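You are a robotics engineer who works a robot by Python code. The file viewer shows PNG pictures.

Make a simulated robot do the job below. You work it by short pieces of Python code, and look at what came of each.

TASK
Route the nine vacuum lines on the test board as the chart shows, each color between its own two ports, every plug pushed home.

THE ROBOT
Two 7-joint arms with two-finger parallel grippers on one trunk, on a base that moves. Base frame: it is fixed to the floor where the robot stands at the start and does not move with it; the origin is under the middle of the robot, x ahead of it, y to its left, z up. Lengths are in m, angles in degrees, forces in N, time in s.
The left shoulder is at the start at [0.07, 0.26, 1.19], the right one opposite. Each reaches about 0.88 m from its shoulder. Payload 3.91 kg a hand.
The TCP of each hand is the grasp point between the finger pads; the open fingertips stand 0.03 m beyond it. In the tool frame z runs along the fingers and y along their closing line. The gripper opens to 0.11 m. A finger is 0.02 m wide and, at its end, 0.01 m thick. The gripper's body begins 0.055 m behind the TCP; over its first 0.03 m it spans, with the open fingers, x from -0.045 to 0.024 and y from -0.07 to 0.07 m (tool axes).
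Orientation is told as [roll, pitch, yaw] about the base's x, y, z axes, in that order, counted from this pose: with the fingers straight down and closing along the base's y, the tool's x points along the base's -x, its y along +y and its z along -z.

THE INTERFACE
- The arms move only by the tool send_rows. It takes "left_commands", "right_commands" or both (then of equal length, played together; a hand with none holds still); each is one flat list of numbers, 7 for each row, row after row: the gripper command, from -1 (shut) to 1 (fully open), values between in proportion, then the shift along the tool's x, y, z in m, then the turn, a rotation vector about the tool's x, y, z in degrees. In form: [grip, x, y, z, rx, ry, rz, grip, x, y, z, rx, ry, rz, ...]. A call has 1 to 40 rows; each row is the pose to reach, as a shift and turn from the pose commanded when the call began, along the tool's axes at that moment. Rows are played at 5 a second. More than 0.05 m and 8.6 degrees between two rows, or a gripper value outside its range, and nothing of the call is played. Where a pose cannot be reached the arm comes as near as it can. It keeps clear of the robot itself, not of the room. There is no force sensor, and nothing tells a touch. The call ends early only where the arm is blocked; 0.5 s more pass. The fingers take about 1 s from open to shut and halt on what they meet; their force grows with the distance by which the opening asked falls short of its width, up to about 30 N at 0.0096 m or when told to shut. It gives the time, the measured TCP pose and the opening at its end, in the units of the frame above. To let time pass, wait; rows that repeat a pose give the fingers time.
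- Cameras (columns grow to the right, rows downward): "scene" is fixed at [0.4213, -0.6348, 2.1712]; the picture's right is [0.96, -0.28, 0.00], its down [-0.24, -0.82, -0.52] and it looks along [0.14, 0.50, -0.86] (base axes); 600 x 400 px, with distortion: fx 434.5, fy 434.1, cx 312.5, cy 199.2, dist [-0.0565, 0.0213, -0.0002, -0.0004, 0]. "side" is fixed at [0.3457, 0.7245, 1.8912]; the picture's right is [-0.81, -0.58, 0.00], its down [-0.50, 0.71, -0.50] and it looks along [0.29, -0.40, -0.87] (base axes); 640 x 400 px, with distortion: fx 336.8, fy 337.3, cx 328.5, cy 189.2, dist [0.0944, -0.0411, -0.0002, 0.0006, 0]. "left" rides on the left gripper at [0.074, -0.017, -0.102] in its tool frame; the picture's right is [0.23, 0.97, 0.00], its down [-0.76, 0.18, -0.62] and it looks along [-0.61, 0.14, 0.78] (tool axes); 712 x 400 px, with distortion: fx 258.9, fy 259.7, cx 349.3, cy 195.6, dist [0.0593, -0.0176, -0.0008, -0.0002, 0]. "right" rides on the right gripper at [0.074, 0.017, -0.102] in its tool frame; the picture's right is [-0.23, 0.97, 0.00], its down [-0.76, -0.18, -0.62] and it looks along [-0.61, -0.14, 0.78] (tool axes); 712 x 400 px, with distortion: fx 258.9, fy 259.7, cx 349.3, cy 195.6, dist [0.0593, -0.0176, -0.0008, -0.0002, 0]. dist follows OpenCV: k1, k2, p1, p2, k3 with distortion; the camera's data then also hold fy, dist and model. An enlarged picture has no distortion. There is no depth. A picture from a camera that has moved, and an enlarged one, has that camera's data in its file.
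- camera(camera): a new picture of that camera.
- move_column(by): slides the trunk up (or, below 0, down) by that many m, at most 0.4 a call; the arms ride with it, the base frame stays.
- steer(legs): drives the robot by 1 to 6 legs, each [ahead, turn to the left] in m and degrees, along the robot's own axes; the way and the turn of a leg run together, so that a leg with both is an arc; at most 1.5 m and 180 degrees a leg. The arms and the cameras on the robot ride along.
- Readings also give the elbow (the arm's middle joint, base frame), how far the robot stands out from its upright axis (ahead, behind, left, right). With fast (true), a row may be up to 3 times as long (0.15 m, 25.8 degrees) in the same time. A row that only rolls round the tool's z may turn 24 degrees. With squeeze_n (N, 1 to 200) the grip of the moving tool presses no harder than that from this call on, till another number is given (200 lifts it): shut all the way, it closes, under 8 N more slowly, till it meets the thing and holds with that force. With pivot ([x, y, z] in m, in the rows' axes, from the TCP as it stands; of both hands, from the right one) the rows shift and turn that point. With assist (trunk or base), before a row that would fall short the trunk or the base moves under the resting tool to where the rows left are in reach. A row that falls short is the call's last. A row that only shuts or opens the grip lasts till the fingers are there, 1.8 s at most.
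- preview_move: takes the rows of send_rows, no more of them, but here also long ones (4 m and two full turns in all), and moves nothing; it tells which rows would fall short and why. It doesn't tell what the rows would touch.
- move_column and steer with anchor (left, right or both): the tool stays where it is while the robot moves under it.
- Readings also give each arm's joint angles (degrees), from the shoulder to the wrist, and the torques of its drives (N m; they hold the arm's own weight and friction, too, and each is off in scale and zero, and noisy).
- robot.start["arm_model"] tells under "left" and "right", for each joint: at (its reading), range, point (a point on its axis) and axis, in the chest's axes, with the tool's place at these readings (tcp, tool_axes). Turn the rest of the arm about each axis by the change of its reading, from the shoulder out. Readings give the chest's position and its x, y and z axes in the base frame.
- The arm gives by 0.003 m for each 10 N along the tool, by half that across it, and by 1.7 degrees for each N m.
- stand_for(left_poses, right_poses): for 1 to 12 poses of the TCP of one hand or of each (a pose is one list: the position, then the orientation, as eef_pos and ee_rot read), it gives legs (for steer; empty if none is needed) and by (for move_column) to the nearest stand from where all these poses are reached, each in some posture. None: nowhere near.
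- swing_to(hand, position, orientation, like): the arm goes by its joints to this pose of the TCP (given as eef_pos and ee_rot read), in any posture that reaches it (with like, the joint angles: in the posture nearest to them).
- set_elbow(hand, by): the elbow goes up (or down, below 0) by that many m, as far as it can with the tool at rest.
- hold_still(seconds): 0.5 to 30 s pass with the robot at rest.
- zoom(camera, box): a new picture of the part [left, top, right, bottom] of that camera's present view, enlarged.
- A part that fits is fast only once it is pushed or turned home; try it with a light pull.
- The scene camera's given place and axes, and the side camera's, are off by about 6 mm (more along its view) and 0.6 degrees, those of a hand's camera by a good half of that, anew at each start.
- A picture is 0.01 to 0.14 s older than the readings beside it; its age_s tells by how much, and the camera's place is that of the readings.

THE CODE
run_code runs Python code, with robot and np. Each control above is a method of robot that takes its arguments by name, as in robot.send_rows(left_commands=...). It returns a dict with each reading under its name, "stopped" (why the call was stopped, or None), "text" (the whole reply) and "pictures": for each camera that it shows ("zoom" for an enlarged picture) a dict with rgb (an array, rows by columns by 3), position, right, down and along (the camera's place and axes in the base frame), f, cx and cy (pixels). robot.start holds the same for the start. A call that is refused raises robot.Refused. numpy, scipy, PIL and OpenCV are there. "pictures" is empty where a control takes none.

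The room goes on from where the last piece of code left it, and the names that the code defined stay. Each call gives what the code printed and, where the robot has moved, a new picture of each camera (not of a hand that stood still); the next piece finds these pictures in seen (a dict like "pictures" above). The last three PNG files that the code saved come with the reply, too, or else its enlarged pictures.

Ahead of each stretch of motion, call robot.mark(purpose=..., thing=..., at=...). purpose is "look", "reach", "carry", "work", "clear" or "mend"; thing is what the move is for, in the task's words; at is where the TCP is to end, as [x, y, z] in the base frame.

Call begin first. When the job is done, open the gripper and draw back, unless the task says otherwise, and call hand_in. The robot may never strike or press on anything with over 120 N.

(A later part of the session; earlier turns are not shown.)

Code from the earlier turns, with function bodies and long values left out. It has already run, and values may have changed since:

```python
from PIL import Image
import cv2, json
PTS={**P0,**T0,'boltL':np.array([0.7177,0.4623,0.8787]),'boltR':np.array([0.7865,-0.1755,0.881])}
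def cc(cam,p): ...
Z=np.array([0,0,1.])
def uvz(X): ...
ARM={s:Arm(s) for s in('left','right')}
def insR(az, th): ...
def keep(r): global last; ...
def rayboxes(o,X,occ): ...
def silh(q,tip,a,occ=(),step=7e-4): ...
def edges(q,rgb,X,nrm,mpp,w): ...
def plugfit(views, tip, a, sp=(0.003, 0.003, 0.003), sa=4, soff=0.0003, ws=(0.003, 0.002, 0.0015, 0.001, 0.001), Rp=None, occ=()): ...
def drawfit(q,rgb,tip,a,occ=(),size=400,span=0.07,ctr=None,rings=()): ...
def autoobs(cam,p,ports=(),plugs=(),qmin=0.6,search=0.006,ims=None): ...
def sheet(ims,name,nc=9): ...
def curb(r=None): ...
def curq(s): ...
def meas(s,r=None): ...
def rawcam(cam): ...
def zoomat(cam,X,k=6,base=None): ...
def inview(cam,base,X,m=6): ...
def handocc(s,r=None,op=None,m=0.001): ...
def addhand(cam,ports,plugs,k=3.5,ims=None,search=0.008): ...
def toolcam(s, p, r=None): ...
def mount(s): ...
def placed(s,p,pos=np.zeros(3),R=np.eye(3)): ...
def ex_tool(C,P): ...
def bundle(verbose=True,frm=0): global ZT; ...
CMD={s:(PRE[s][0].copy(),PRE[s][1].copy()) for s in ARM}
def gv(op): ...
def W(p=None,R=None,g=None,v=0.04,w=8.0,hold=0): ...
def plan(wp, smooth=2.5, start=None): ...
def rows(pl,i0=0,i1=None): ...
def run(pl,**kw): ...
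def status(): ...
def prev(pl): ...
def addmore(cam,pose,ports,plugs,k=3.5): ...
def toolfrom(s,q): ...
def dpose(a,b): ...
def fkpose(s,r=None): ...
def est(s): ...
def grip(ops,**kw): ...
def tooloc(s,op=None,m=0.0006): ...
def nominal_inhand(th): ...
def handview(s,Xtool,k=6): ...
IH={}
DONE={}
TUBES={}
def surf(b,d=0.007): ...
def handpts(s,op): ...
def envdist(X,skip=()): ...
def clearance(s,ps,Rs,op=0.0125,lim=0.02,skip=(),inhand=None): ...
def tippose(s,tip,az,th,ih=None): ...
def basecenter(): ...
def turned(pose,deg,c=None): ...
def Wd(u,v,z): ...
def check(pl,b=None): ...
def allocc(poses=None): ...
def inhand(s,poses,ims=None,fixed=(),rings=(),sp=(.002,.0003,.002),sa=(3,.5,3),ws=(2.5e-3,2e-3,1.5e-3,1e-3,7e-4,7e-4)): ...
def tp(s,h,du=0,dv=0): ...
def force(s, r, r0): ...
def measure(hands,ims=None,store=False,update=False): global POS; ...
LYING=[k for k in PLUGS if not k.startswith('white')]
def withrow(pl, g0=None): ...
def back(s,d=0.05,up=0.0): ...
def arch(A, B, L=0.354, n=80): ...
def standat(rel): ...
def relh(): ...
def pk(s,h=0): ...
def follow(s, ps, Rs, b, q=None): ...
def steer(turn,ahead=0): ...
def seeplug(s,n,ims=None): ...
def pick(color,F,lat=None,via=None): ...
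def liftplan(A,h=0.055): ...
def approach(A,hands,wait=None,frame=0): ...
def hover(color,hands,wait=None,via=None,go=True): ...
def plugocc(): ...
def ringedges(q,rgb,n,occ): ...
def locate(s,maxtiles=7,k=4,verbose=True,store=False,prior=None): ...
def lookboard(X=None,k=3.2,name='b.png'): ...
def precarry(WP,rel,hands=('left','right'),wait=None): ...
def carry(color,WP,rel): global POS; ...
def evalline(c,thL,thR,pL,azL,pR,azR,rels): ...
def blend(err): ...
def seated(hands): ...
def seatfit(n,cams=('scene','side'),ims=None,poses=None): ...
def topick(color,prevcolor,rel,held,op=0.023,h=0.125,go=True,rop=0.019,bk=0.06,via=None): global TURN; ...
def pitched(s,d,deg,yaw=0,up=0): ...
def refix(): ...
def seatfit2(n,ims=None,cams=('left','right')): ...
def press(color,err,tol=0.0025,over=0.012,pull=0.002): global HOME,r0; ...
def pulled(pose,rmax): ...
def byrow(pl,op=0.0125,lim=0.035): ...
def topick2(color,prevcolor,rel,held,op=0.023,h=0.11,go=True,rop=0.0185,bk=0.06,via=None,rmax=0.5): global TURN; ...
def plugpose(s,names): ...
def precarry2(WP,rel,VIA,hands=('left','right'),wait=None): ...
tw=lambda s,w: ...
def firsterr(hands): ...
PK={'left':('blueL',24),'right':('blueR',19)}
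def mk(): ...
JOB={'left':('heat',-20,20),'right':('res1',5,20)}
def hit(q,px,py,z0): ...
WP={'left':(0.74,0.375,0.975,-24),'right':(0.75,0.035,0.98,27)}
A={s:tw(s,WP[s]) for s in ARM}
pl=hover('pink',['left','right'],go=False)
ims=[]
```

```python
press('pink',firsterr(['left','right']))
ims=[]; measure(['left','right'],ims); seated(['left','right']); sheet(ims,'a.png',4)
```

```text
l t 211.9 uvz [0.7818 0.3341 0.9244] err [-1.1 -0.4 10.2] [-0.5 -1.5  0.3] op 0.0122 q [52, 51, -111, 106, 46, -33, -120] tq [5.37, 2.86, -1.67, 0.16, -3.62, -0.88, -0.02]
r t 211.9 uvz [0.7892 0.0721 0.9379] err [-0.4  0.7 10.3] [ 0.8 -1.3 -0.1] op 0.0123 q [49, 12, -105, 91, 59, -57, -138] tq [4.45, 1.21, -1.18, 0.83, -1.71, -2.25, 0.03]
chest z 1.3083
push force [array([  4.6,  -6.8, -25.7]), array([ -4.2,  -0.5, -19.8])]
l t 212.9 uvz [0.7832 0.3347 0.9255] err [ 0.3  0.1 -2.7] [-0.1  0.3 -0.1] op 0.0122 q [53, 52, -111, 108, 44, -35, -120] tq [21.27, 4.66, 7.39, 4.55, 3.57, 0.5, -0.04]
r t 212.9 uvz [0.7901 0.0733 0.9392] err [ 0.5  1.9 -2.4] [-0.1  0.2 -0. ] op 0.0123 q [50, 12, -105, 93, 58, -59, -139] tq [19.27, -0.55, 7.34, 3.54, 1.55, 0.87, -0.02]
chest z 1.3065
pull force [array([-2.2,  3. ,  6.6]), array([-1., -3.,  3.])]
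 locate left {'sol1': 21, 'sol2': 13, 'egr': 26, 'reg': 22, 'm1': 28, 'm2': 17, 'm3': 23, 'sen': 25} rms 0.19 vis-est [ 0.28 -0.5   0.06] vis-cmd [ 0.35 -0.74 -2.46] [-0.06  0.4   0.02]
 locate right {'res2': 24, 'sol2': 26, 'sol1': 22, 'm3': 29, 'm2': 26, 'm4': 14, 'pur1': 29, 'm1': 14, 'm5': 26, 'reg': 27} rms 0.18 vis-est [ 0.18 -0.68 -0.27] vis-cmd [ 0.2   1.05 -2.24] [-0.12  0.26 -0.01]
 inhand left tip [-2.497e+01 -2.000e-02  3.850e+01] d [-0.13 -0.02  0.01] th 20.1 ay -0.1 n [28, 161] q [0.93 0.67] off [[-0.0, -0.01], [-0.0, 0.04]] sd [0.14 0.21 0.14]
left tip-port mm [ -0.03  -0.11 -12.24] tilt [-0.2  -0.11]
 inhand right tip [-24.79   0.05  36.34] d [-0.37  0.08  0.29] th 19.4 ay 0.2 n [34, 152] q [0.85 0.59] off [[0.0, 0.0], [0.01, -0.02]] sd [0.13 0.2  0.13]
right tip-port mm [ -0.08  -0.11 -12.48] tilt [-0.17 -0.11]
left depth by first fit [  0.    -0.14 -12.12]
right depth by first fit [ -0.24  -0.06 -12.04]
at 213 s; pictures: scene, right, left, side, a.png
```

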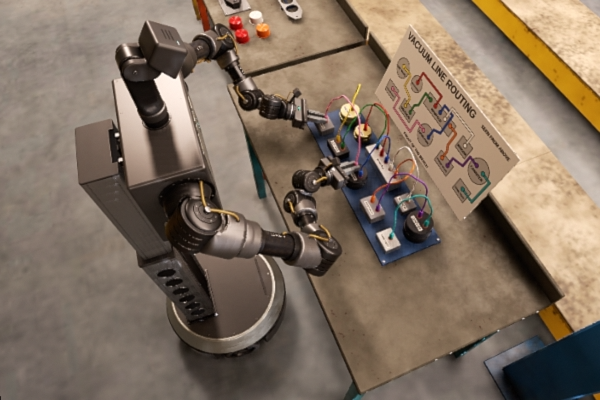

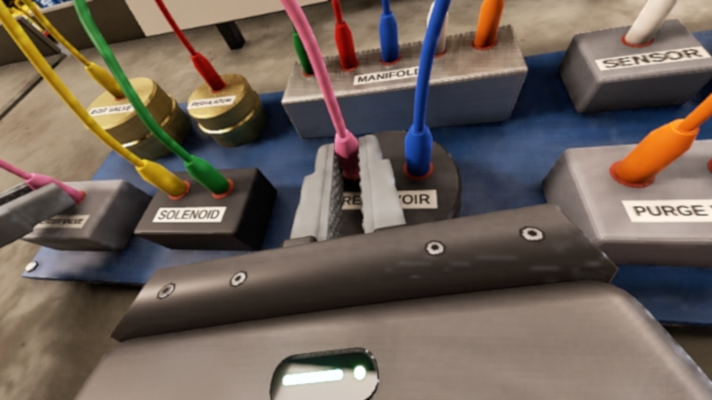

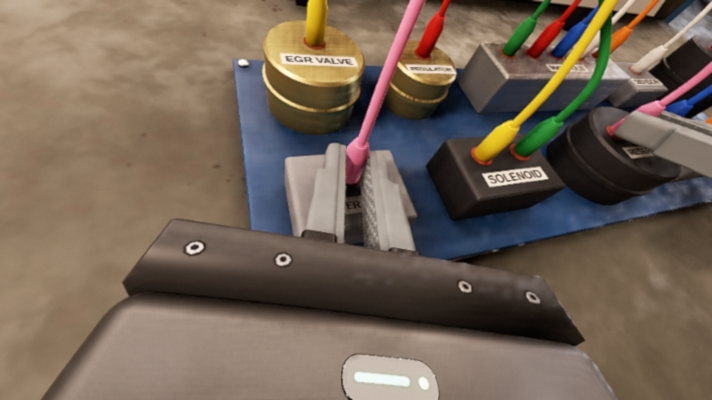

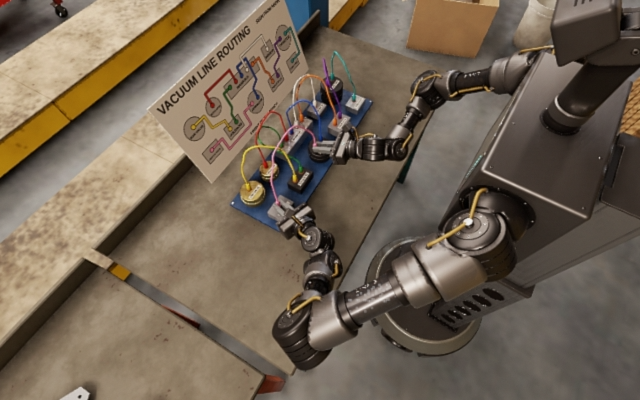

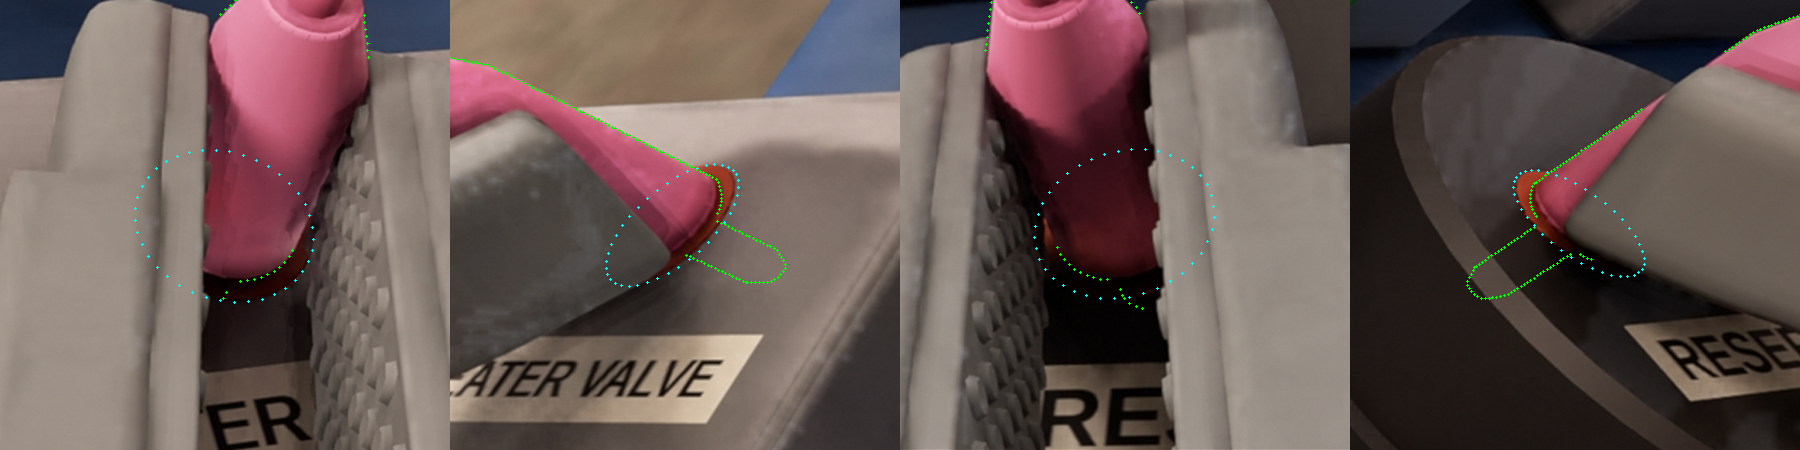

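```python
DONE['heat']='pink'; DONE['res1']='pink'; TUBES['pink']=arch(PTS['heat'],PTS['res1'],0.454); IH.clear()
END={'left':(Wd(0.66,0.385,1.05),insR(-25,32)),'right':(Wd(0.66,-0.07,1.05),insR(20,32))}
wp={'left':[W(back('left',0.04),g=0.02,v=0.025),W(*pitched('left',0.08,6,-4,0.012)),W(*END['left'],g=0.11)],
    'right':[W(back('right',0.04),g=0.02,v=0.025),W(*pitched('right',0.08,8,8,0.012)),W(*END['right'],g=0.11)]}
pl=withrow(plan(wp)); r=prev(pl)
for s in ARM:
    Q,E=follow(s,*pl[s][:2],curb()); print(s,ARM[s].margin(Q).min(1).round(0).astype(int).tolist(),pl[s][2].round(2))
    print([(round(c[0][0]),c[0][1][:3],c[0][2]) if c else '' for c in [clearance(s,p,R,op=(g+1)*0.055,lim=0.06) for p,R,g in zip(*pl[s])]])
```

```text
rows 11 | right hand would fall short: row 9 (row 9: joint 5, 7 at its end (1 is at the shoulder); short by 0.024 m and 1.0 degrees; another posture of the arm reaches the last pose; with assist the robot looks for a place from which the rows are in reach)
left [35, 34, 31, 26, 21, 16, 11, 7, 4, 2, 1] [-0.64 -0.64 -0.64 -0.64 -0.64 -0.64  1.    1.    1.    1.    1.  ]
[(3, 'fin', 'plug_heat'), (3, 'fin', 'plug_heat'), (10, 'fin', 'plug_heat'), (24, 'fin', 'heat'), (42, 'fin', 'heat'), '', '', '', '', '', '']
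right [3, 4, 7, 12, 15, 16, 5, 0, 5, 3, 2] [-0.64 -0.64 -0.64 -0.64 -0.64 -0.64  1.    1.    1.    1.    1.  ]
[(2, 'fin', 'plug_res1'), (2, 'fin', 'plug_res1'), (9, 'fin', 'plug_res1'), (22, 'fin', 'res'), (35, 'fin', 'res'), (58, 'fin', 'res'), '', '', '', '', '']
at 213 s; pictures: scene, side
```

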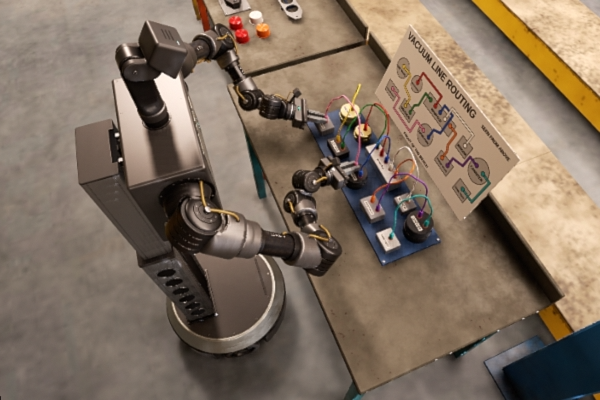

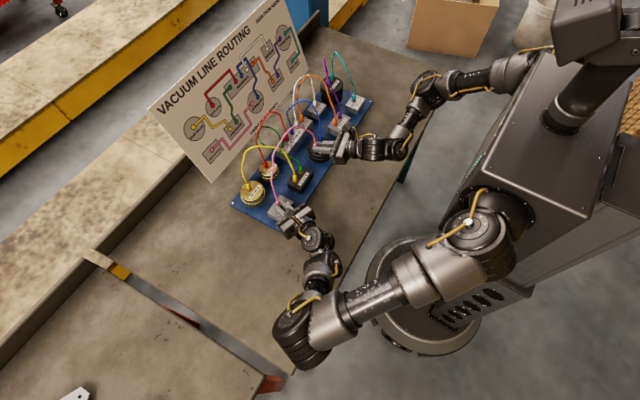

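```python
def trial(END,show=True):
    wp={'left':[W(back('left',0.04),g=0.02,v=0.025),W(*pitched('left',0.075,10,-5,0.012)),W(*END['left'],g=0.11)],
        'right':[W(back('right',0.04),g=0.02,v=0.025),W(*pitched('right',0.07,12,12,0.012)),W(*END['right'],g=0.11)]}
    pl=withrow(plan(wp)); r=prev(pl)
    for s in ARM:
        Q,E=follow(s,*pl[s][:2],curb()); print(s,ARM[s].margin(Q).min(1).round(0).astype(int).tolist(),np.degrees(Q[-1]).round(0))
        print([(round(c[0][0]),c[0][1][:3],c[0][2]) if c else '' for c in [clearance(s,p,R,op=(g+1)*0.055,lim=0.15) for p,R,g in zip(*pl[s])]])
    return pl,r
for (ul,al,pl_),(ur,ar,pr) in [((0.68,-35,42),(0.68,30,42)),((0.67,-40,45),(0.67,35,45)),((0.68,-30,48),(0.68,22,48))]:
    END={'left':(Wd(ul,0.37,1.01),insR(al,pl_)),'right':(Wd(ur,-0.06,1.01),insR(ar,pr))}; trial(END); print()
```

```text
rows 11 | every row is in reach
left [35, 34, 32, 27, 23, 19, 16, 13, 11, 10, 10] [  81.   73. -114.  134.  -13.  -34.  -93.]
[(3, 'fin', 'plug_heat'), (3, 'fin', 'plug_heat'), (10, 'fin', 'plug_heat'), (22, 'fin', 'heat'), (33, 'fin', 'heat'), (48, 'fin', 'heat'), (68, 'fin', 'heat'), (81, 'fin', 'heat'), (94, 'fin', 'heat'), (102, 'fin', 'heat'), (106, 'fin', 'heat')]
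right [26, 24, 19, 14, 21, 28, 22, 18, 14, 12, 11] [  82.   42. -111.  133.  -28.  -55.  -65.]
[(2, 'fin', 'plug_res1'), (2, 'fin', 'plug_res1'), (9, 'fin', 'plug_res1'), (20, 'fin', 'res'), (27, 'fin', 'res'), (36, 'fin', 'res'), (59, 'fin', 'pur'), (56, 'fin', 'tube_orange'), (67, 'fin', 'tube_orange'), (73, 'fin', 'tube_purple'), (76, 'fin', 'tube_purple')]

rows 11 | every row is in reach
left [35, 34, 32, 27, 23, 19, 16, 13, 11, 10, 10] [  84.   74. -114.  134.  -19.  -29.  -92.]
[(3, 'fin', 'plug_heat'), (3, 'fin', 'plug_heat'), (10, 'fin', 'plug_heat'), (22, 'fin', 'heat'), (34, 'fin', 'heat'), (49, 'fin', 'heat'), (68, 'fin', 'heat'), (82, 'fin', 'heat'), (96, 'fin', 'heat'), (104, 'fin', 'heat'), (108, 'fin', 'heat')]
right [26, 24, 19, 14, 21, 27, 22, 17, 13, 11, 10] [  85.   43. -112.  134.  -31.  -49.  -65.]
[(2, 'fin', 'plug_res1'), (2, 'fin', 'plug_res1'), (9, 'fin', 'plug_res1'), (20, 'fin', 'res'), (27, 'fin', 'res'), (37, 'fin', 'res'), (60, 'fin', 'pur'), (60, 'fin', 'tube_orange'), (72, 'fin', 'tube_orange'), (80, 'fin', 'tube_purple'), (83, 'fin', 'tube_purple')]

rows 11 | every row is in reach
left [35, 34, 32, 27, 23, 19, 15, 12, 10, 9, 8] [  88.   69. -116.  136.  -27.  -39.  -76.]
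[(3, 'fin', 'plug_heat'), (3, 'fin', 'plug_heat'), (10, 'fin', 'plug_heat'), (22, 'fin', 'heat'), (33, 'fin', 'heat'), (48, 'fin', 'heat'), (68, 'fin', 'heat'), (83, 'fin', 'heat'), (97, 'fin', 'heat'), (106, 'fin', 'heat'), (110, 'fin', 'heat')]
right [26, 24, 19, 17, 22, 28, 22, 11, 12, 12, 11] [  86.   32. -106.  133.  -61.  -55.  -26.]
[(2, 'fin', 'plug_res1'), (2, 'fin', 'plug_res1'), (9, 'fin', 'plug_res1'), (20, 'fin', 'res'), (27, 'fin', 'res'), (36, 'fin', 'res'), (59, 'fin', 'pur'), (59, 'fin', 'tube_orange'), (74, 'fin', 'tube_purple'), (80, 'fin', 'tube_purple'), (83, 'fin', 'tube_purple')]
at 213 s; pictures: scene, side
```

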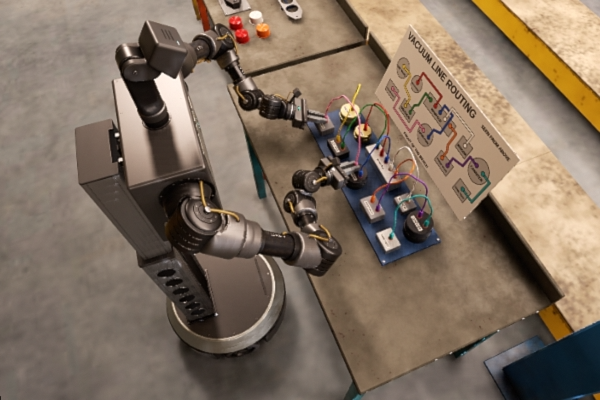

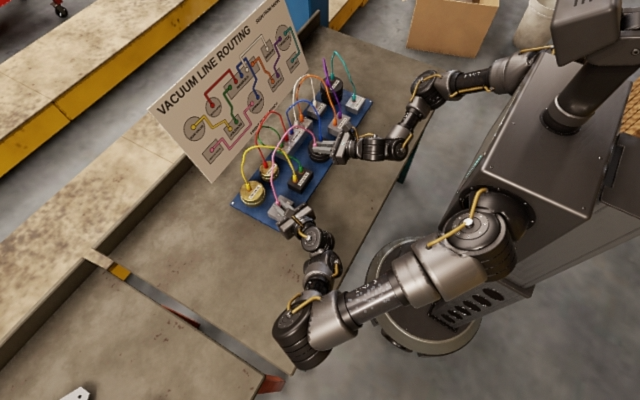

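```python
for L,R_ in [((0.68,0.45,1.01,-42,33),(0.655,-0.13,1.0,42,35)),((0.68,0.46,1.0,-45,30),(0.65,-0.17,1.0,45,32))]:
    END={'left':(Wd(*L[:3]),insR(*L[3:])),'right':(Wd(*R_[:3]),insR(*R_[3:]))}; pl,r=trial(END); print()
```

```text
rows 13 | every row is in reach
left [35, 34, 32, 28, 23, 20, 18, 18, 18, 18, 19, 20, 20] [  69.   86. -107.  124.   -1.   -5. -112.]
[(3, 'fin', 'plug_heat'), (3, 'fin', 'plug_heat'), (10, 'fin', 'plug_heat'), (22, 'fin', 'heat'), (33, 'fin', 'heat'), (47, 'fin', 'heat'), (70, 'fin', 'heat'), (86, 'fin', 'heat'), (103, 'fin', 'heat'), (112, 'fin', 'table'), (119, 'fin', 'table'), (124, 'fin', 'table'), (126, 'fin', 'table')]
right [26, 24, 19, 16, 22, 28, 23, 19, 16, 14, 12, 12, 12] [  49.   64.  -80.  132.  -16.  -31. -108.]
[(2, 'fin', 'plug_res1'), (2, 'fin', 'plug_res1'), (9, 'fin', 'plug_res1'), (19, 'fin', 'res'), (27, 'fin', 'res'), (35, 'fin', 'res'), (55, 'fin', 'res'), (54, 'fin', 'tube_orange'), (62, 'fin', 'tube_orange'), (72, 'fin', 'tube_purple'), (88, 'fin', 'pur'), (94, 'fin', 'tank'), (95, 'fin', 'tank')]

rows 14 | every row is in reach
left [35, 34, 32, 27, 23, 20, 18, 19, 19, 20, 22, 23, 24, 25] [  61.   86. -102.  119.    3.    2. -115.]
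[(3, 'fin', 'plug_heat'), (3, 'fin', 'plug_heat'), (10, 'fin', 'plug_heat'), (22, 'fin', 'heat'), (33, 'fin', 'heat'), (46, 'fin', 'heat'), (68, 'fin', 'heat'), (82, 'fin', 'heat'), (96, 'fin', 'heat'), (102, 'fin', 'table'), (107, 'fin', 'table'), (112, 'fin', 'table'), (116, 'fin', 'table'), (117, 'fin', 'table')]
right [26, 24, 19, 16, 22, 28, 23, 19, 16, 15, 14, 14, 15, 15] [  47.   71.  -80.  129.  -10.  -18. -114.]
[(2, 'fin', 'plug_res1'), (2, 'fin', 'plug_res1'), (9, 'fin', 'plug_res1'), (20, 'fin', 'res'), (27, 'fin', 'res'), (35, 'fin', 'res'), (55, 'fin', 'pur'), (52, 'fin', 'tube_orange'), (60, 'fin', 'tube_orange'), (68, 'fin', 'tube_purple'), (84, 'fin', 'pur'), (90, 'fin', 'tank'), (91, 'fin', 'tube_teal'), (92, 'fin', 'tube_teal')]
at 213 s; pictures: scene, side
```

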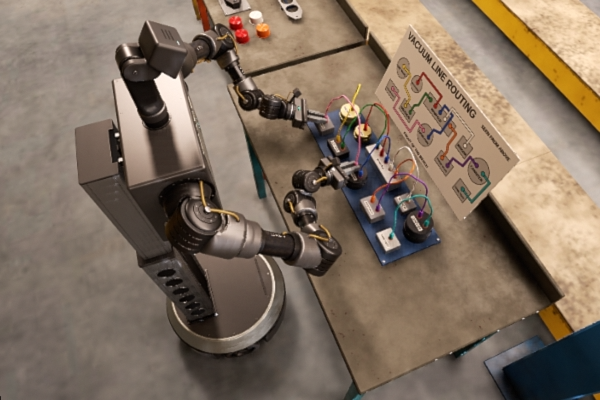

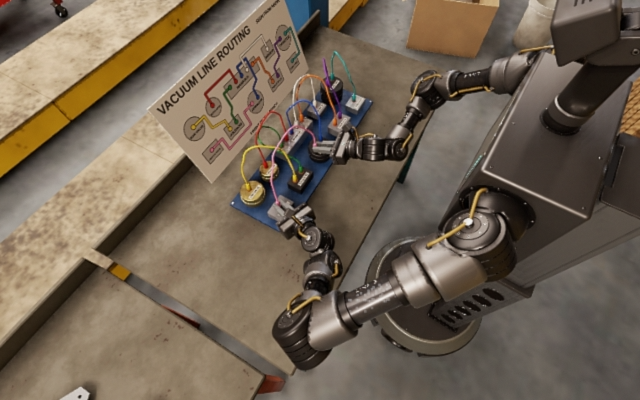

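```python
END={'left':(Wd(0.675,0.44,1.015),insR(-42,33)),'right':(Wd(0.645,-0.135,1.015),insR(42,35))}
pl,r=trial(END); assert 'every row' in r['text']
robot.mark(purpose='clear',thing='pink vacuum line',at=END['left'][0].round(3).tolist())
run(pl)
POS={s:locate(s) for s in ARM}
ims=[]
for n in DONE:
    try: seatfit2(n,ims,cams=('left','right','side','scene'))
    except Exception as e: print(n,'err',e)
print(len(ims)); sheet([cv2.resize(i,(200,200)) for i in ims],'a.png',10)
lookboard()
```

```text
rows 13 | every row is in reach
left [35, 34, 32, 27, 23, 19, 18, 17, 17, 17, 17, 18, 18] [  71.   86. -109.  126.   -1.   -8. -111.]
[(3, 'fin', 'plug_heat'), (3, 'fin', 'plug_heat'), (11, 'fin', 'plug_heat'), (22, 'fin', 'heat'), (34, 'fin', 'heat'), (48, 'fin', 'heat'), (71, 'fin', 'heat'), (87, 'fin', 'heat'), (103, 'fin', 'heat'), (115, 'fin', 'table'), (124, 'fin', 'table'), (129, 'fin', 'table'), (131, 'fin', 'table')]
right [26, 24, 19, 16, 22, 27, 22, 17, 14, 11, 10, 9, 9] [  73.   66. -110.  135.   -3.  -31. -106.]
[(2, 'fin', 'plug_res1'), (2, 'fin', 'plug_res1'), (9, 'fin', 'plug_res1'), (20, 'fin', 'res'), (28, 'fin', 'res'), (37, 'fin', 'res'), (58, 'fin', 'pur'), (57, 'fin', 'tube_orange'), (69, 'fin', 'tube_orange'), (80, 'fin', 'tube_purple'), (98, 'fin', 'tube_purple'), (109, 'fin', 'tube_teal'), (108, 'fin', 'tube_teal')]
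l t 216.3 uvz [0.6755 0.44   1.0152] err [ 0.5 -0.   0.2] [-0.2  0.2  0.1] op 0.1102 q [74, 86, -112, 126, -1, -8, -111] tq [10.63, 2.18, 6.36, 2.62, 2.3, 0.18, 0.03]
r t 216.3 uvz [ 0.6448 -0.1333  1.0131] err [-0.2  1.7 -1.9] [0.4 0.  0. ] op 0.1093 q [59, 67, -92, 135, -11, -31, -106] tq [11.34, 6.1, 6.88, 3.24, 1.66, 0.49, -0.02]
chest z 1.3081
 locate left {'heat': 31, 'sol1': 10, 'sol2': 10} rms 0.12 vis-est [0.26 0.65 0.01] vis-cmd [0.15 0.08 0.16] [-0.21  0.16  0.13]
 locate right {'pur2': 26, 'pur1': 26, 'tank': 26, 'res2': 19} rms 0.13 vis-est [ 1.1  -0.72  0.07] vis-cmd [-0.35  0.56 -0.13] [ 0.37 -0.01 -0.09]
m4 white tip [ 5.000e-02  1.000e-02 -1.187e+01] tilt [-0.4  0.2] [86, 81] [0.62 0.95] sd 0.18
sen white tip [  0.08  -0.05 -12.54] tilt [-0.7  0.3] [89, 79] [0.85 0.82] sd 0.2
reg red tip [  0.03  -0.03 -11.8 ] tilt [-0.3 -0.7] [80, 84] [0.86 0.9 ] sd 0.19
m2 red tip [ 1.000e-02  2.000e-02 -1.224e+01] tilt [-0.7 -0.1] [83, 82] [0.83 0.87] sd 0.2
egr yellow tip [ -0.04  -0.02 -12.76] tilt [-0.  -0.8] [78, 87] [0.82 0.72] sd 0.23
sol1 yellow tip [-1.00e-02 -1.10e-01 -1.24e+01] tilt [ 0.2 -0.8] [134, 75, 82] [0.98 0.96 0.96] sd 0.14
m1 green tip [  0.     0.05 -11.56] tilt [-0.5 -0.1] [83, 83] [0.81 0.84] sd 0.19
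sol2 green tip [ -0.07  -0.04 -11.2 ] tilt [-0.2 -0.8] [144, 75, 82] [1.   0.95 0.96] sd 0.11
m5 orange tip [  0.07   0.04 -12.  ] tilt [-0.7  0.2] [87, 80] [1.   0.84] sd 0.17
pur1 orange tip [  0.04  -0.04 -12.73] tilt [-0.6  0.4] [120, 85, 74] [0.88 0.88 0.82] sd 0.15
pur2 purple tip [  0.09   0.03 -12.18] tilt [-0.2  0.2] [119, 86, 76] [1.   0.93 0.97] sd 0.13
can1 purple tip [ 1.100e-01  1.000e-02 -1.249e+01] tilt [-0.3  0.2] [94, 77] [0.85 1.  ] sd 0.18
tank teal tip [  0.15  -0.07 -12.63] tilt [-0.5 -0.2] [136, 91, 74] [0.99 1.   1.  ] sd 0.12
can2 teal tip [  0.02  -0.   -12.05] tilt [-0.3  0.3] [96, 78] [1. 1.] sd 0.15
m3 blue tip [ 7.000e-02  1.000e-02 -1.188e+01] tilt [-0.6 -0. ] [84, 81] [0.85 0.98] sd 0.19
res2 blue tip [  0.02   0.03 -11.71] tilt [-0.1  0.2] [82, 78] [0.91 1.  ] sd 0.18
heat pink tip [-1.000e-02 -1.000e-01 -1.201e+01] tilt [-0.2 -0.5] [107, 74, 85] [1.   0.84 0.79] sd 0.16
res1 pink tip [  0.05  -0.03 -12.28] tilt [-0.1  0.2] [79, 79] [0.97 0.92] sd 0.21
42
at 216 s; pictures: scene, right, left, side, a.png, b.png
```

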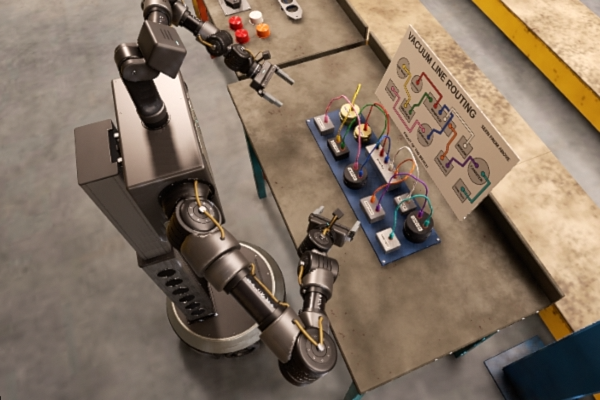

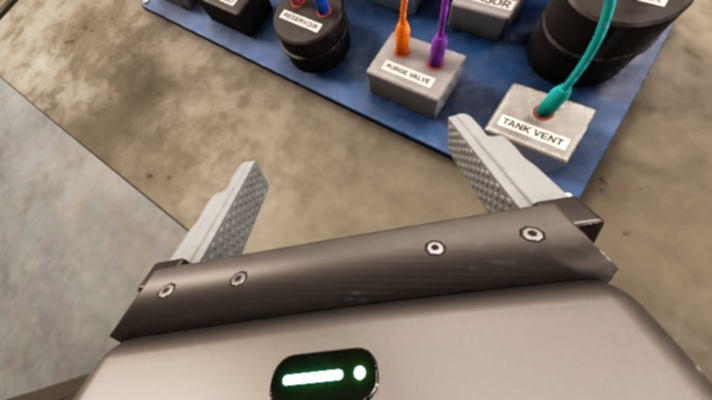

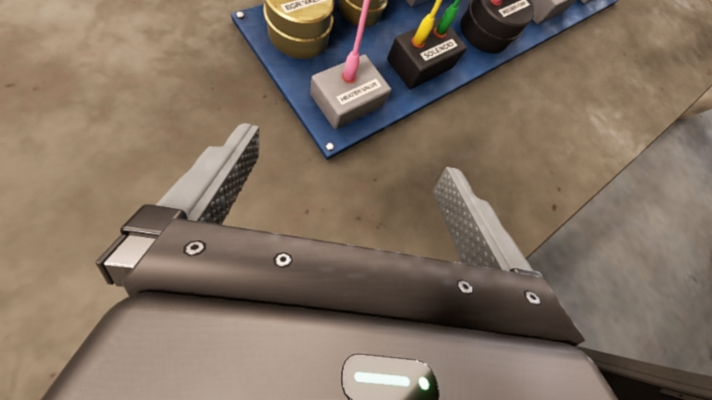

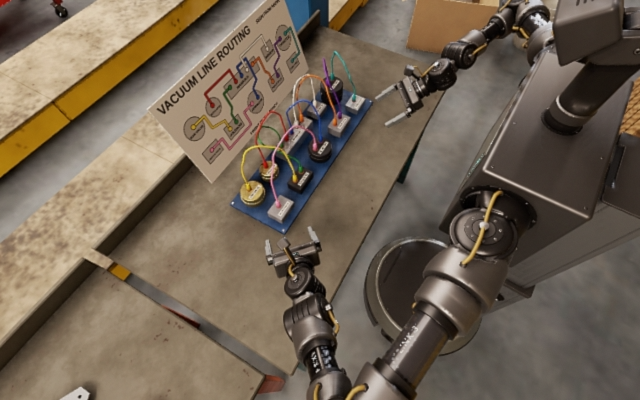

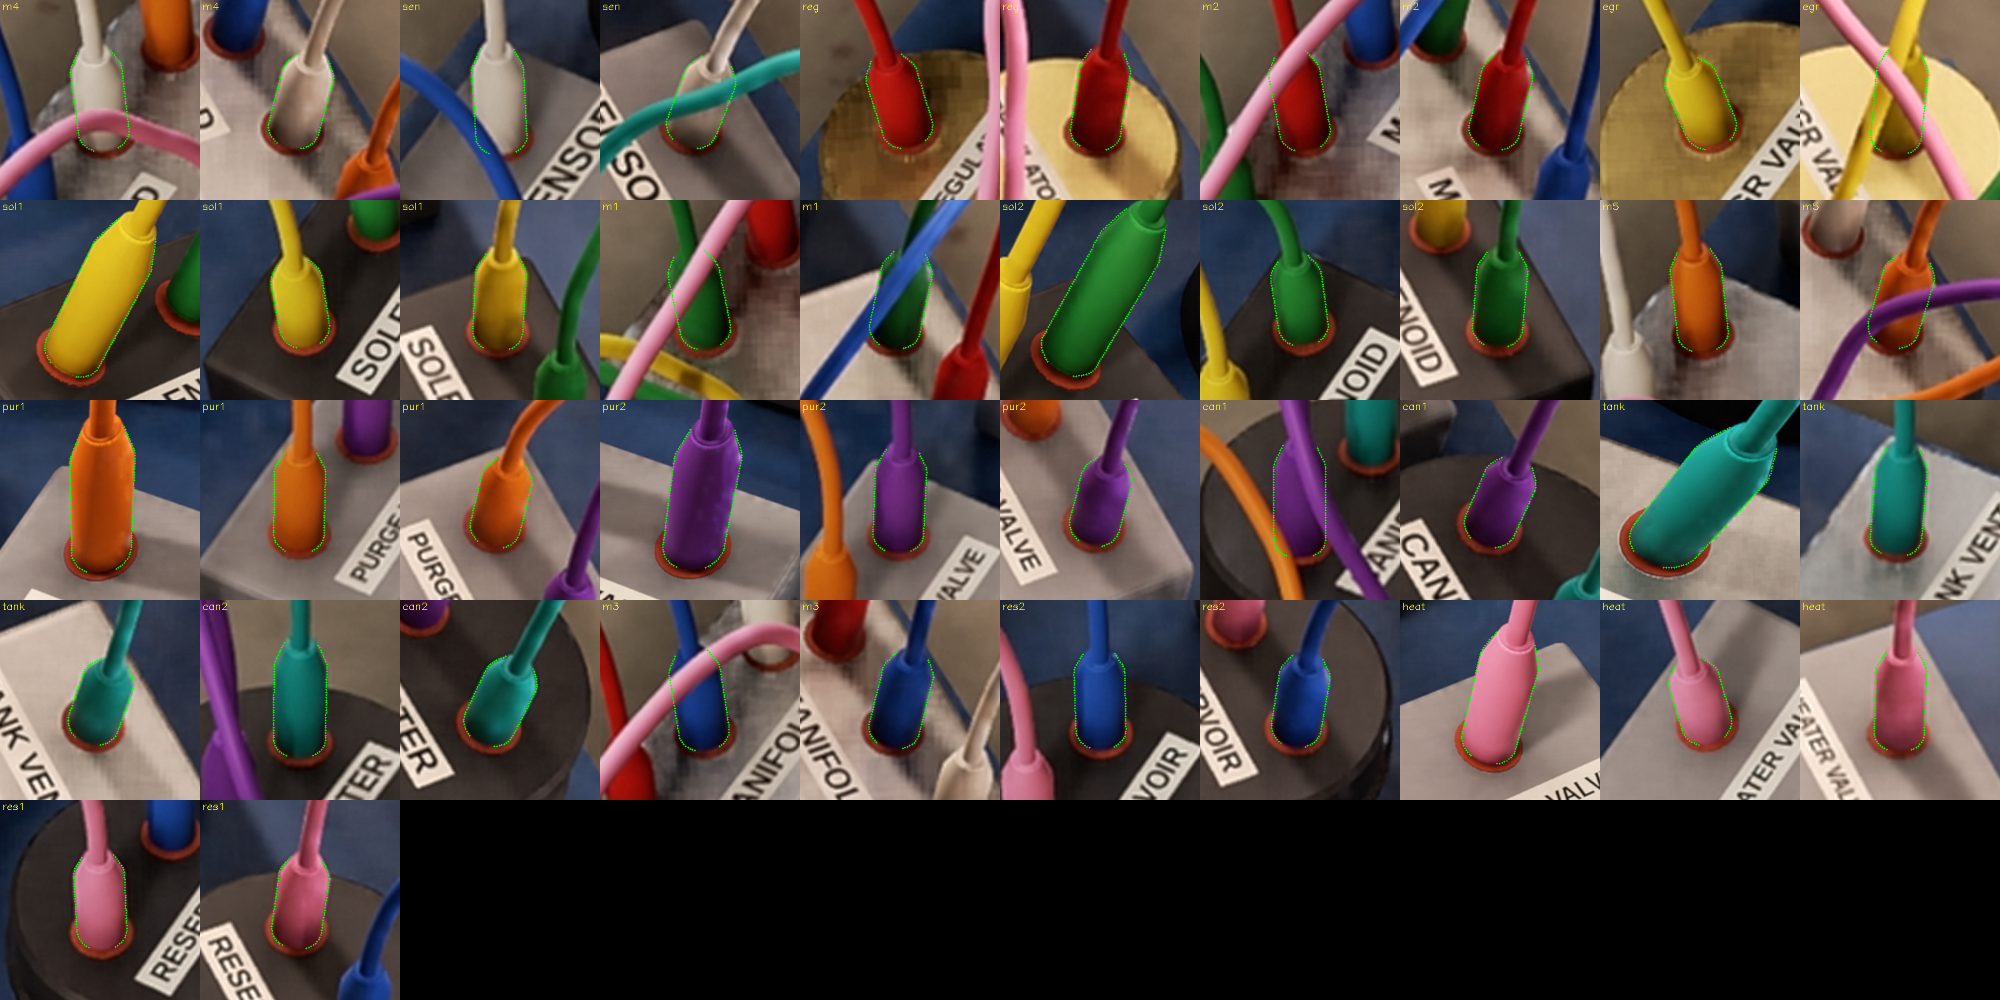

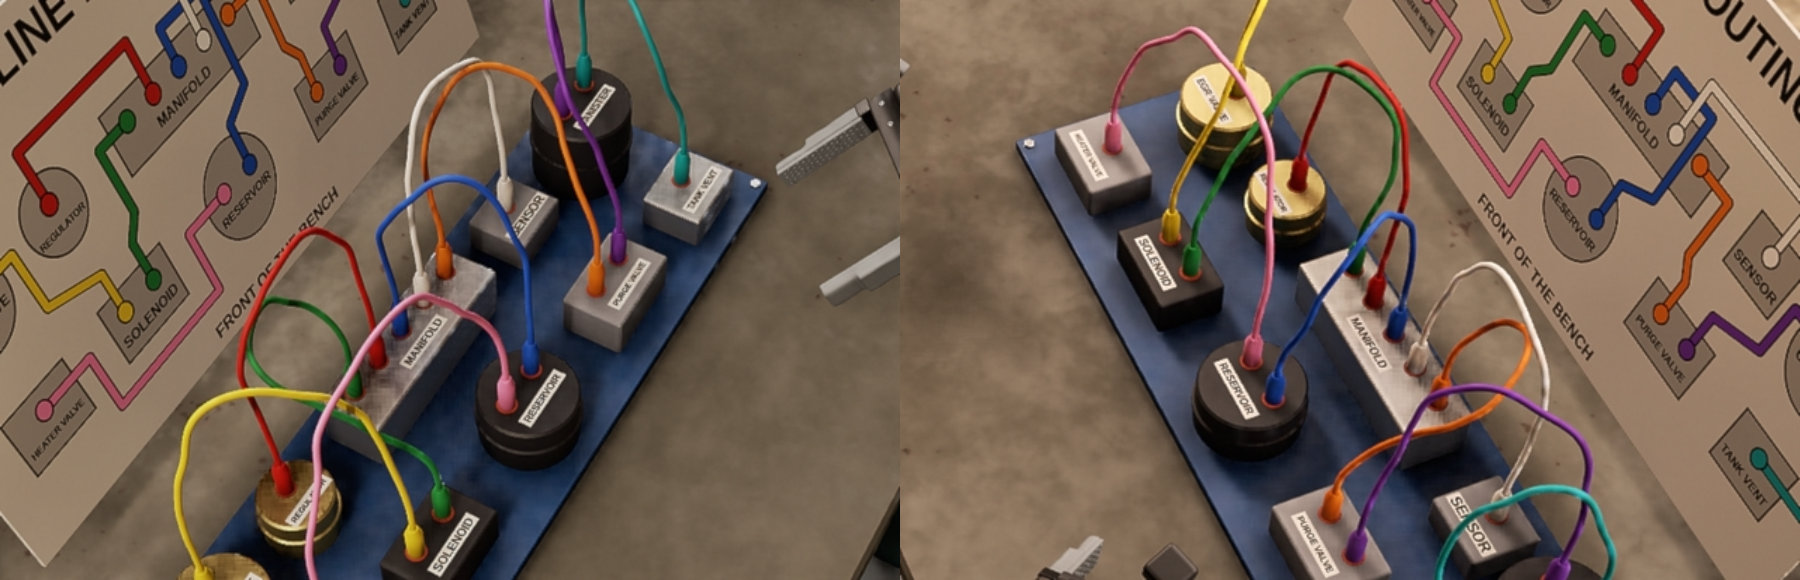

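```python
ims=[]
def crop(c,n,span=0.06,size=600):
    base=placed(c,rawcam(c),*POS[c]) if c in ARM else rawcam(c); X=PTS[n]+0.016*Z
    z=zoomat(c,X,6,base); z=placed(c,z,*POS[c]) if c in ARM else z; q=cc(c,z)
    def pj(P):
        d=P-np.array(q['position']); return np.array([q['cx']+q['f']*d@q['right']/(d@q['along']),q['cy']+q['f']*d@q['down']/(d@q['along'])])
    m=pj(X); k=size/(span*q['f']/((X-q['position'])@q['along']))
    M=np.array([[k,0,size/2-k*m[0]],[0,k,size/2-k*m[1]]]); im=cv2.warpAffine(z['rgb'],M,(size,size),flags=cv2.INTER_CUBIC)
    im=(255*(im/255.)**0.7).astype(np.uint8); cv2.putText(im,c+' '+n,(5,20),0,.7,(255,255,0),2); return im
sheet([crop(c,n,size=480) for c,n in [('left','sol1'),('left','sol2'),('scene','sol1'),('scene','sol2'),('side','sol1'),('side','sol2'),('scene','m1'),('scene','m2')]],'a.png',4)
for c in ('left','side','scene'):
    for n in ('sol1','sol2'): print(c,end=' '); seatfit2(n,None,cams=(c,))
z=robot.zoom(camera='side',box=[140,20,330,190]); Image.fromarray(z['pictures']['zoom']['rgb']).resize((z['pictures']['zoom']['rgb'].shape[1]*2,z['pictures']['zoom']['rgb'].shape[0]*2),Image.LANCZOS).save('b.png')
```

```text
left sol1 yellow tip [ -0.09  -0.06 -12.44] tilt [ 0.6 -1.5] [132] [0.89] sd 0.4
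left sol2 green tip [ -0.09  -0.04 -13.1 ] tilt [-1.1  1.2] [145] [0.89] sd 0.27
side sol1 yellow tip [-0.000e+00 -1.000e-02 -1.164e+01] tilt [ 0.6 -1.1] [75] [0.96] sd 0.64
side sol2 green tip [ 1.000e-02 -1.000e-02 -1.046e+01] tilt [ 0.1 -0.7] [77] [0.95] sd 0.58
scene sol1 yellow tip [ 2.000e-02 -1.000e-02 -1.137e+01] tilt [0.8 0.5] [80] [0.95] sd 0.53
scene sol2 green tip [ -0.04   0.03 -10.49] tilt [-0.2 -0.1] [82] [0.98] sd 0.49
at 216 s; pictures: a.png, b.png
```

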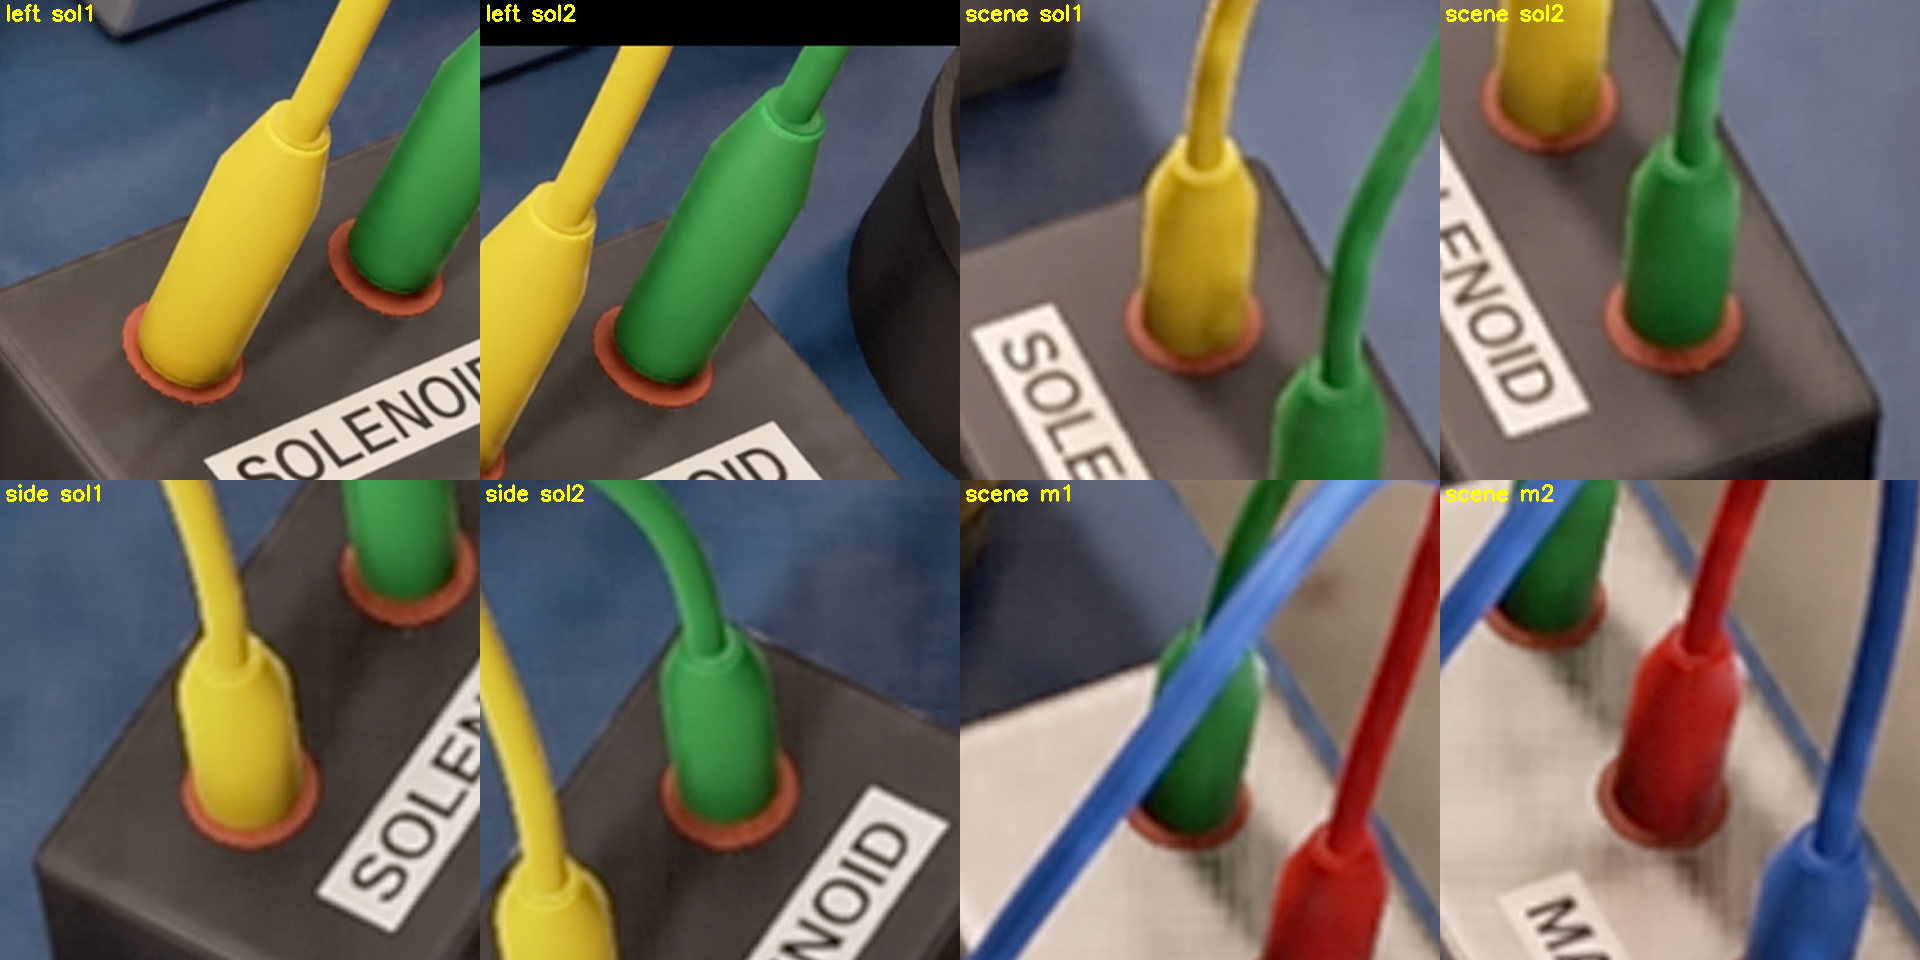

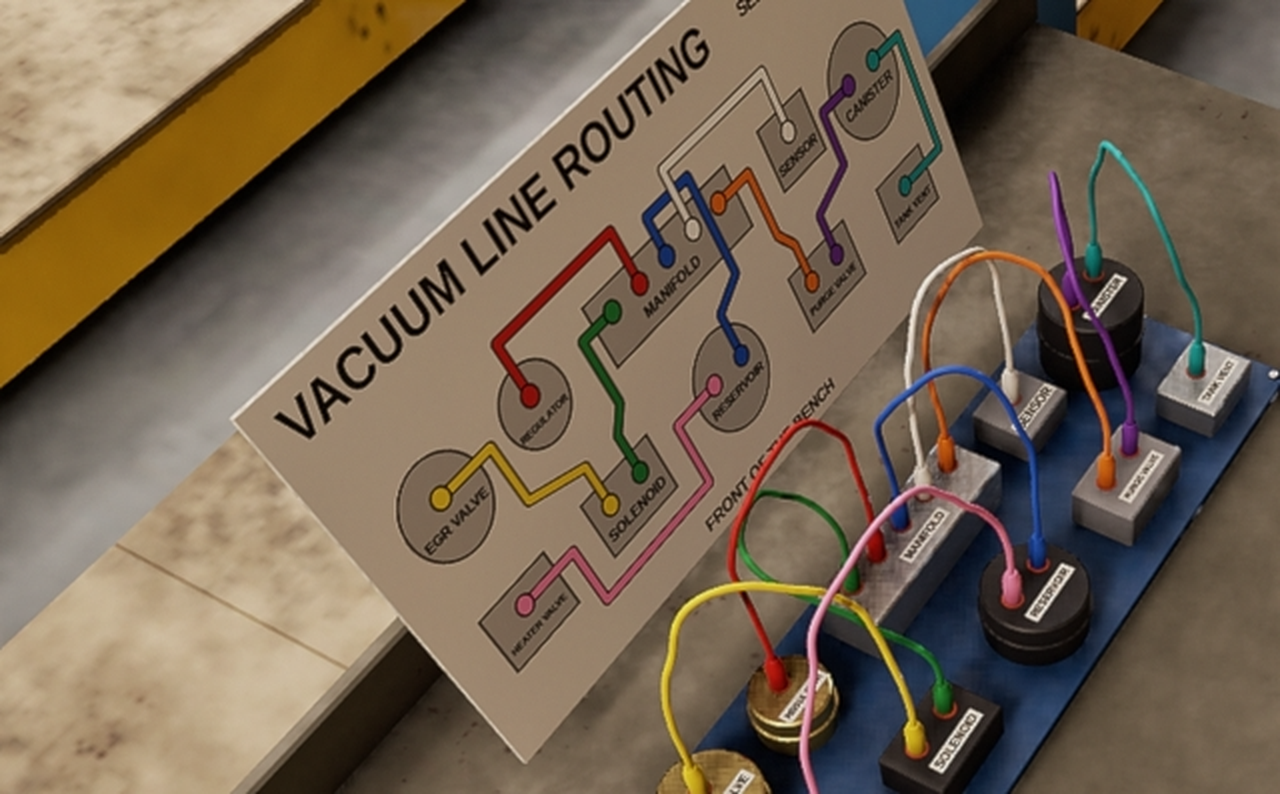

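Request:
hand_in()

```text
Handed in.
```

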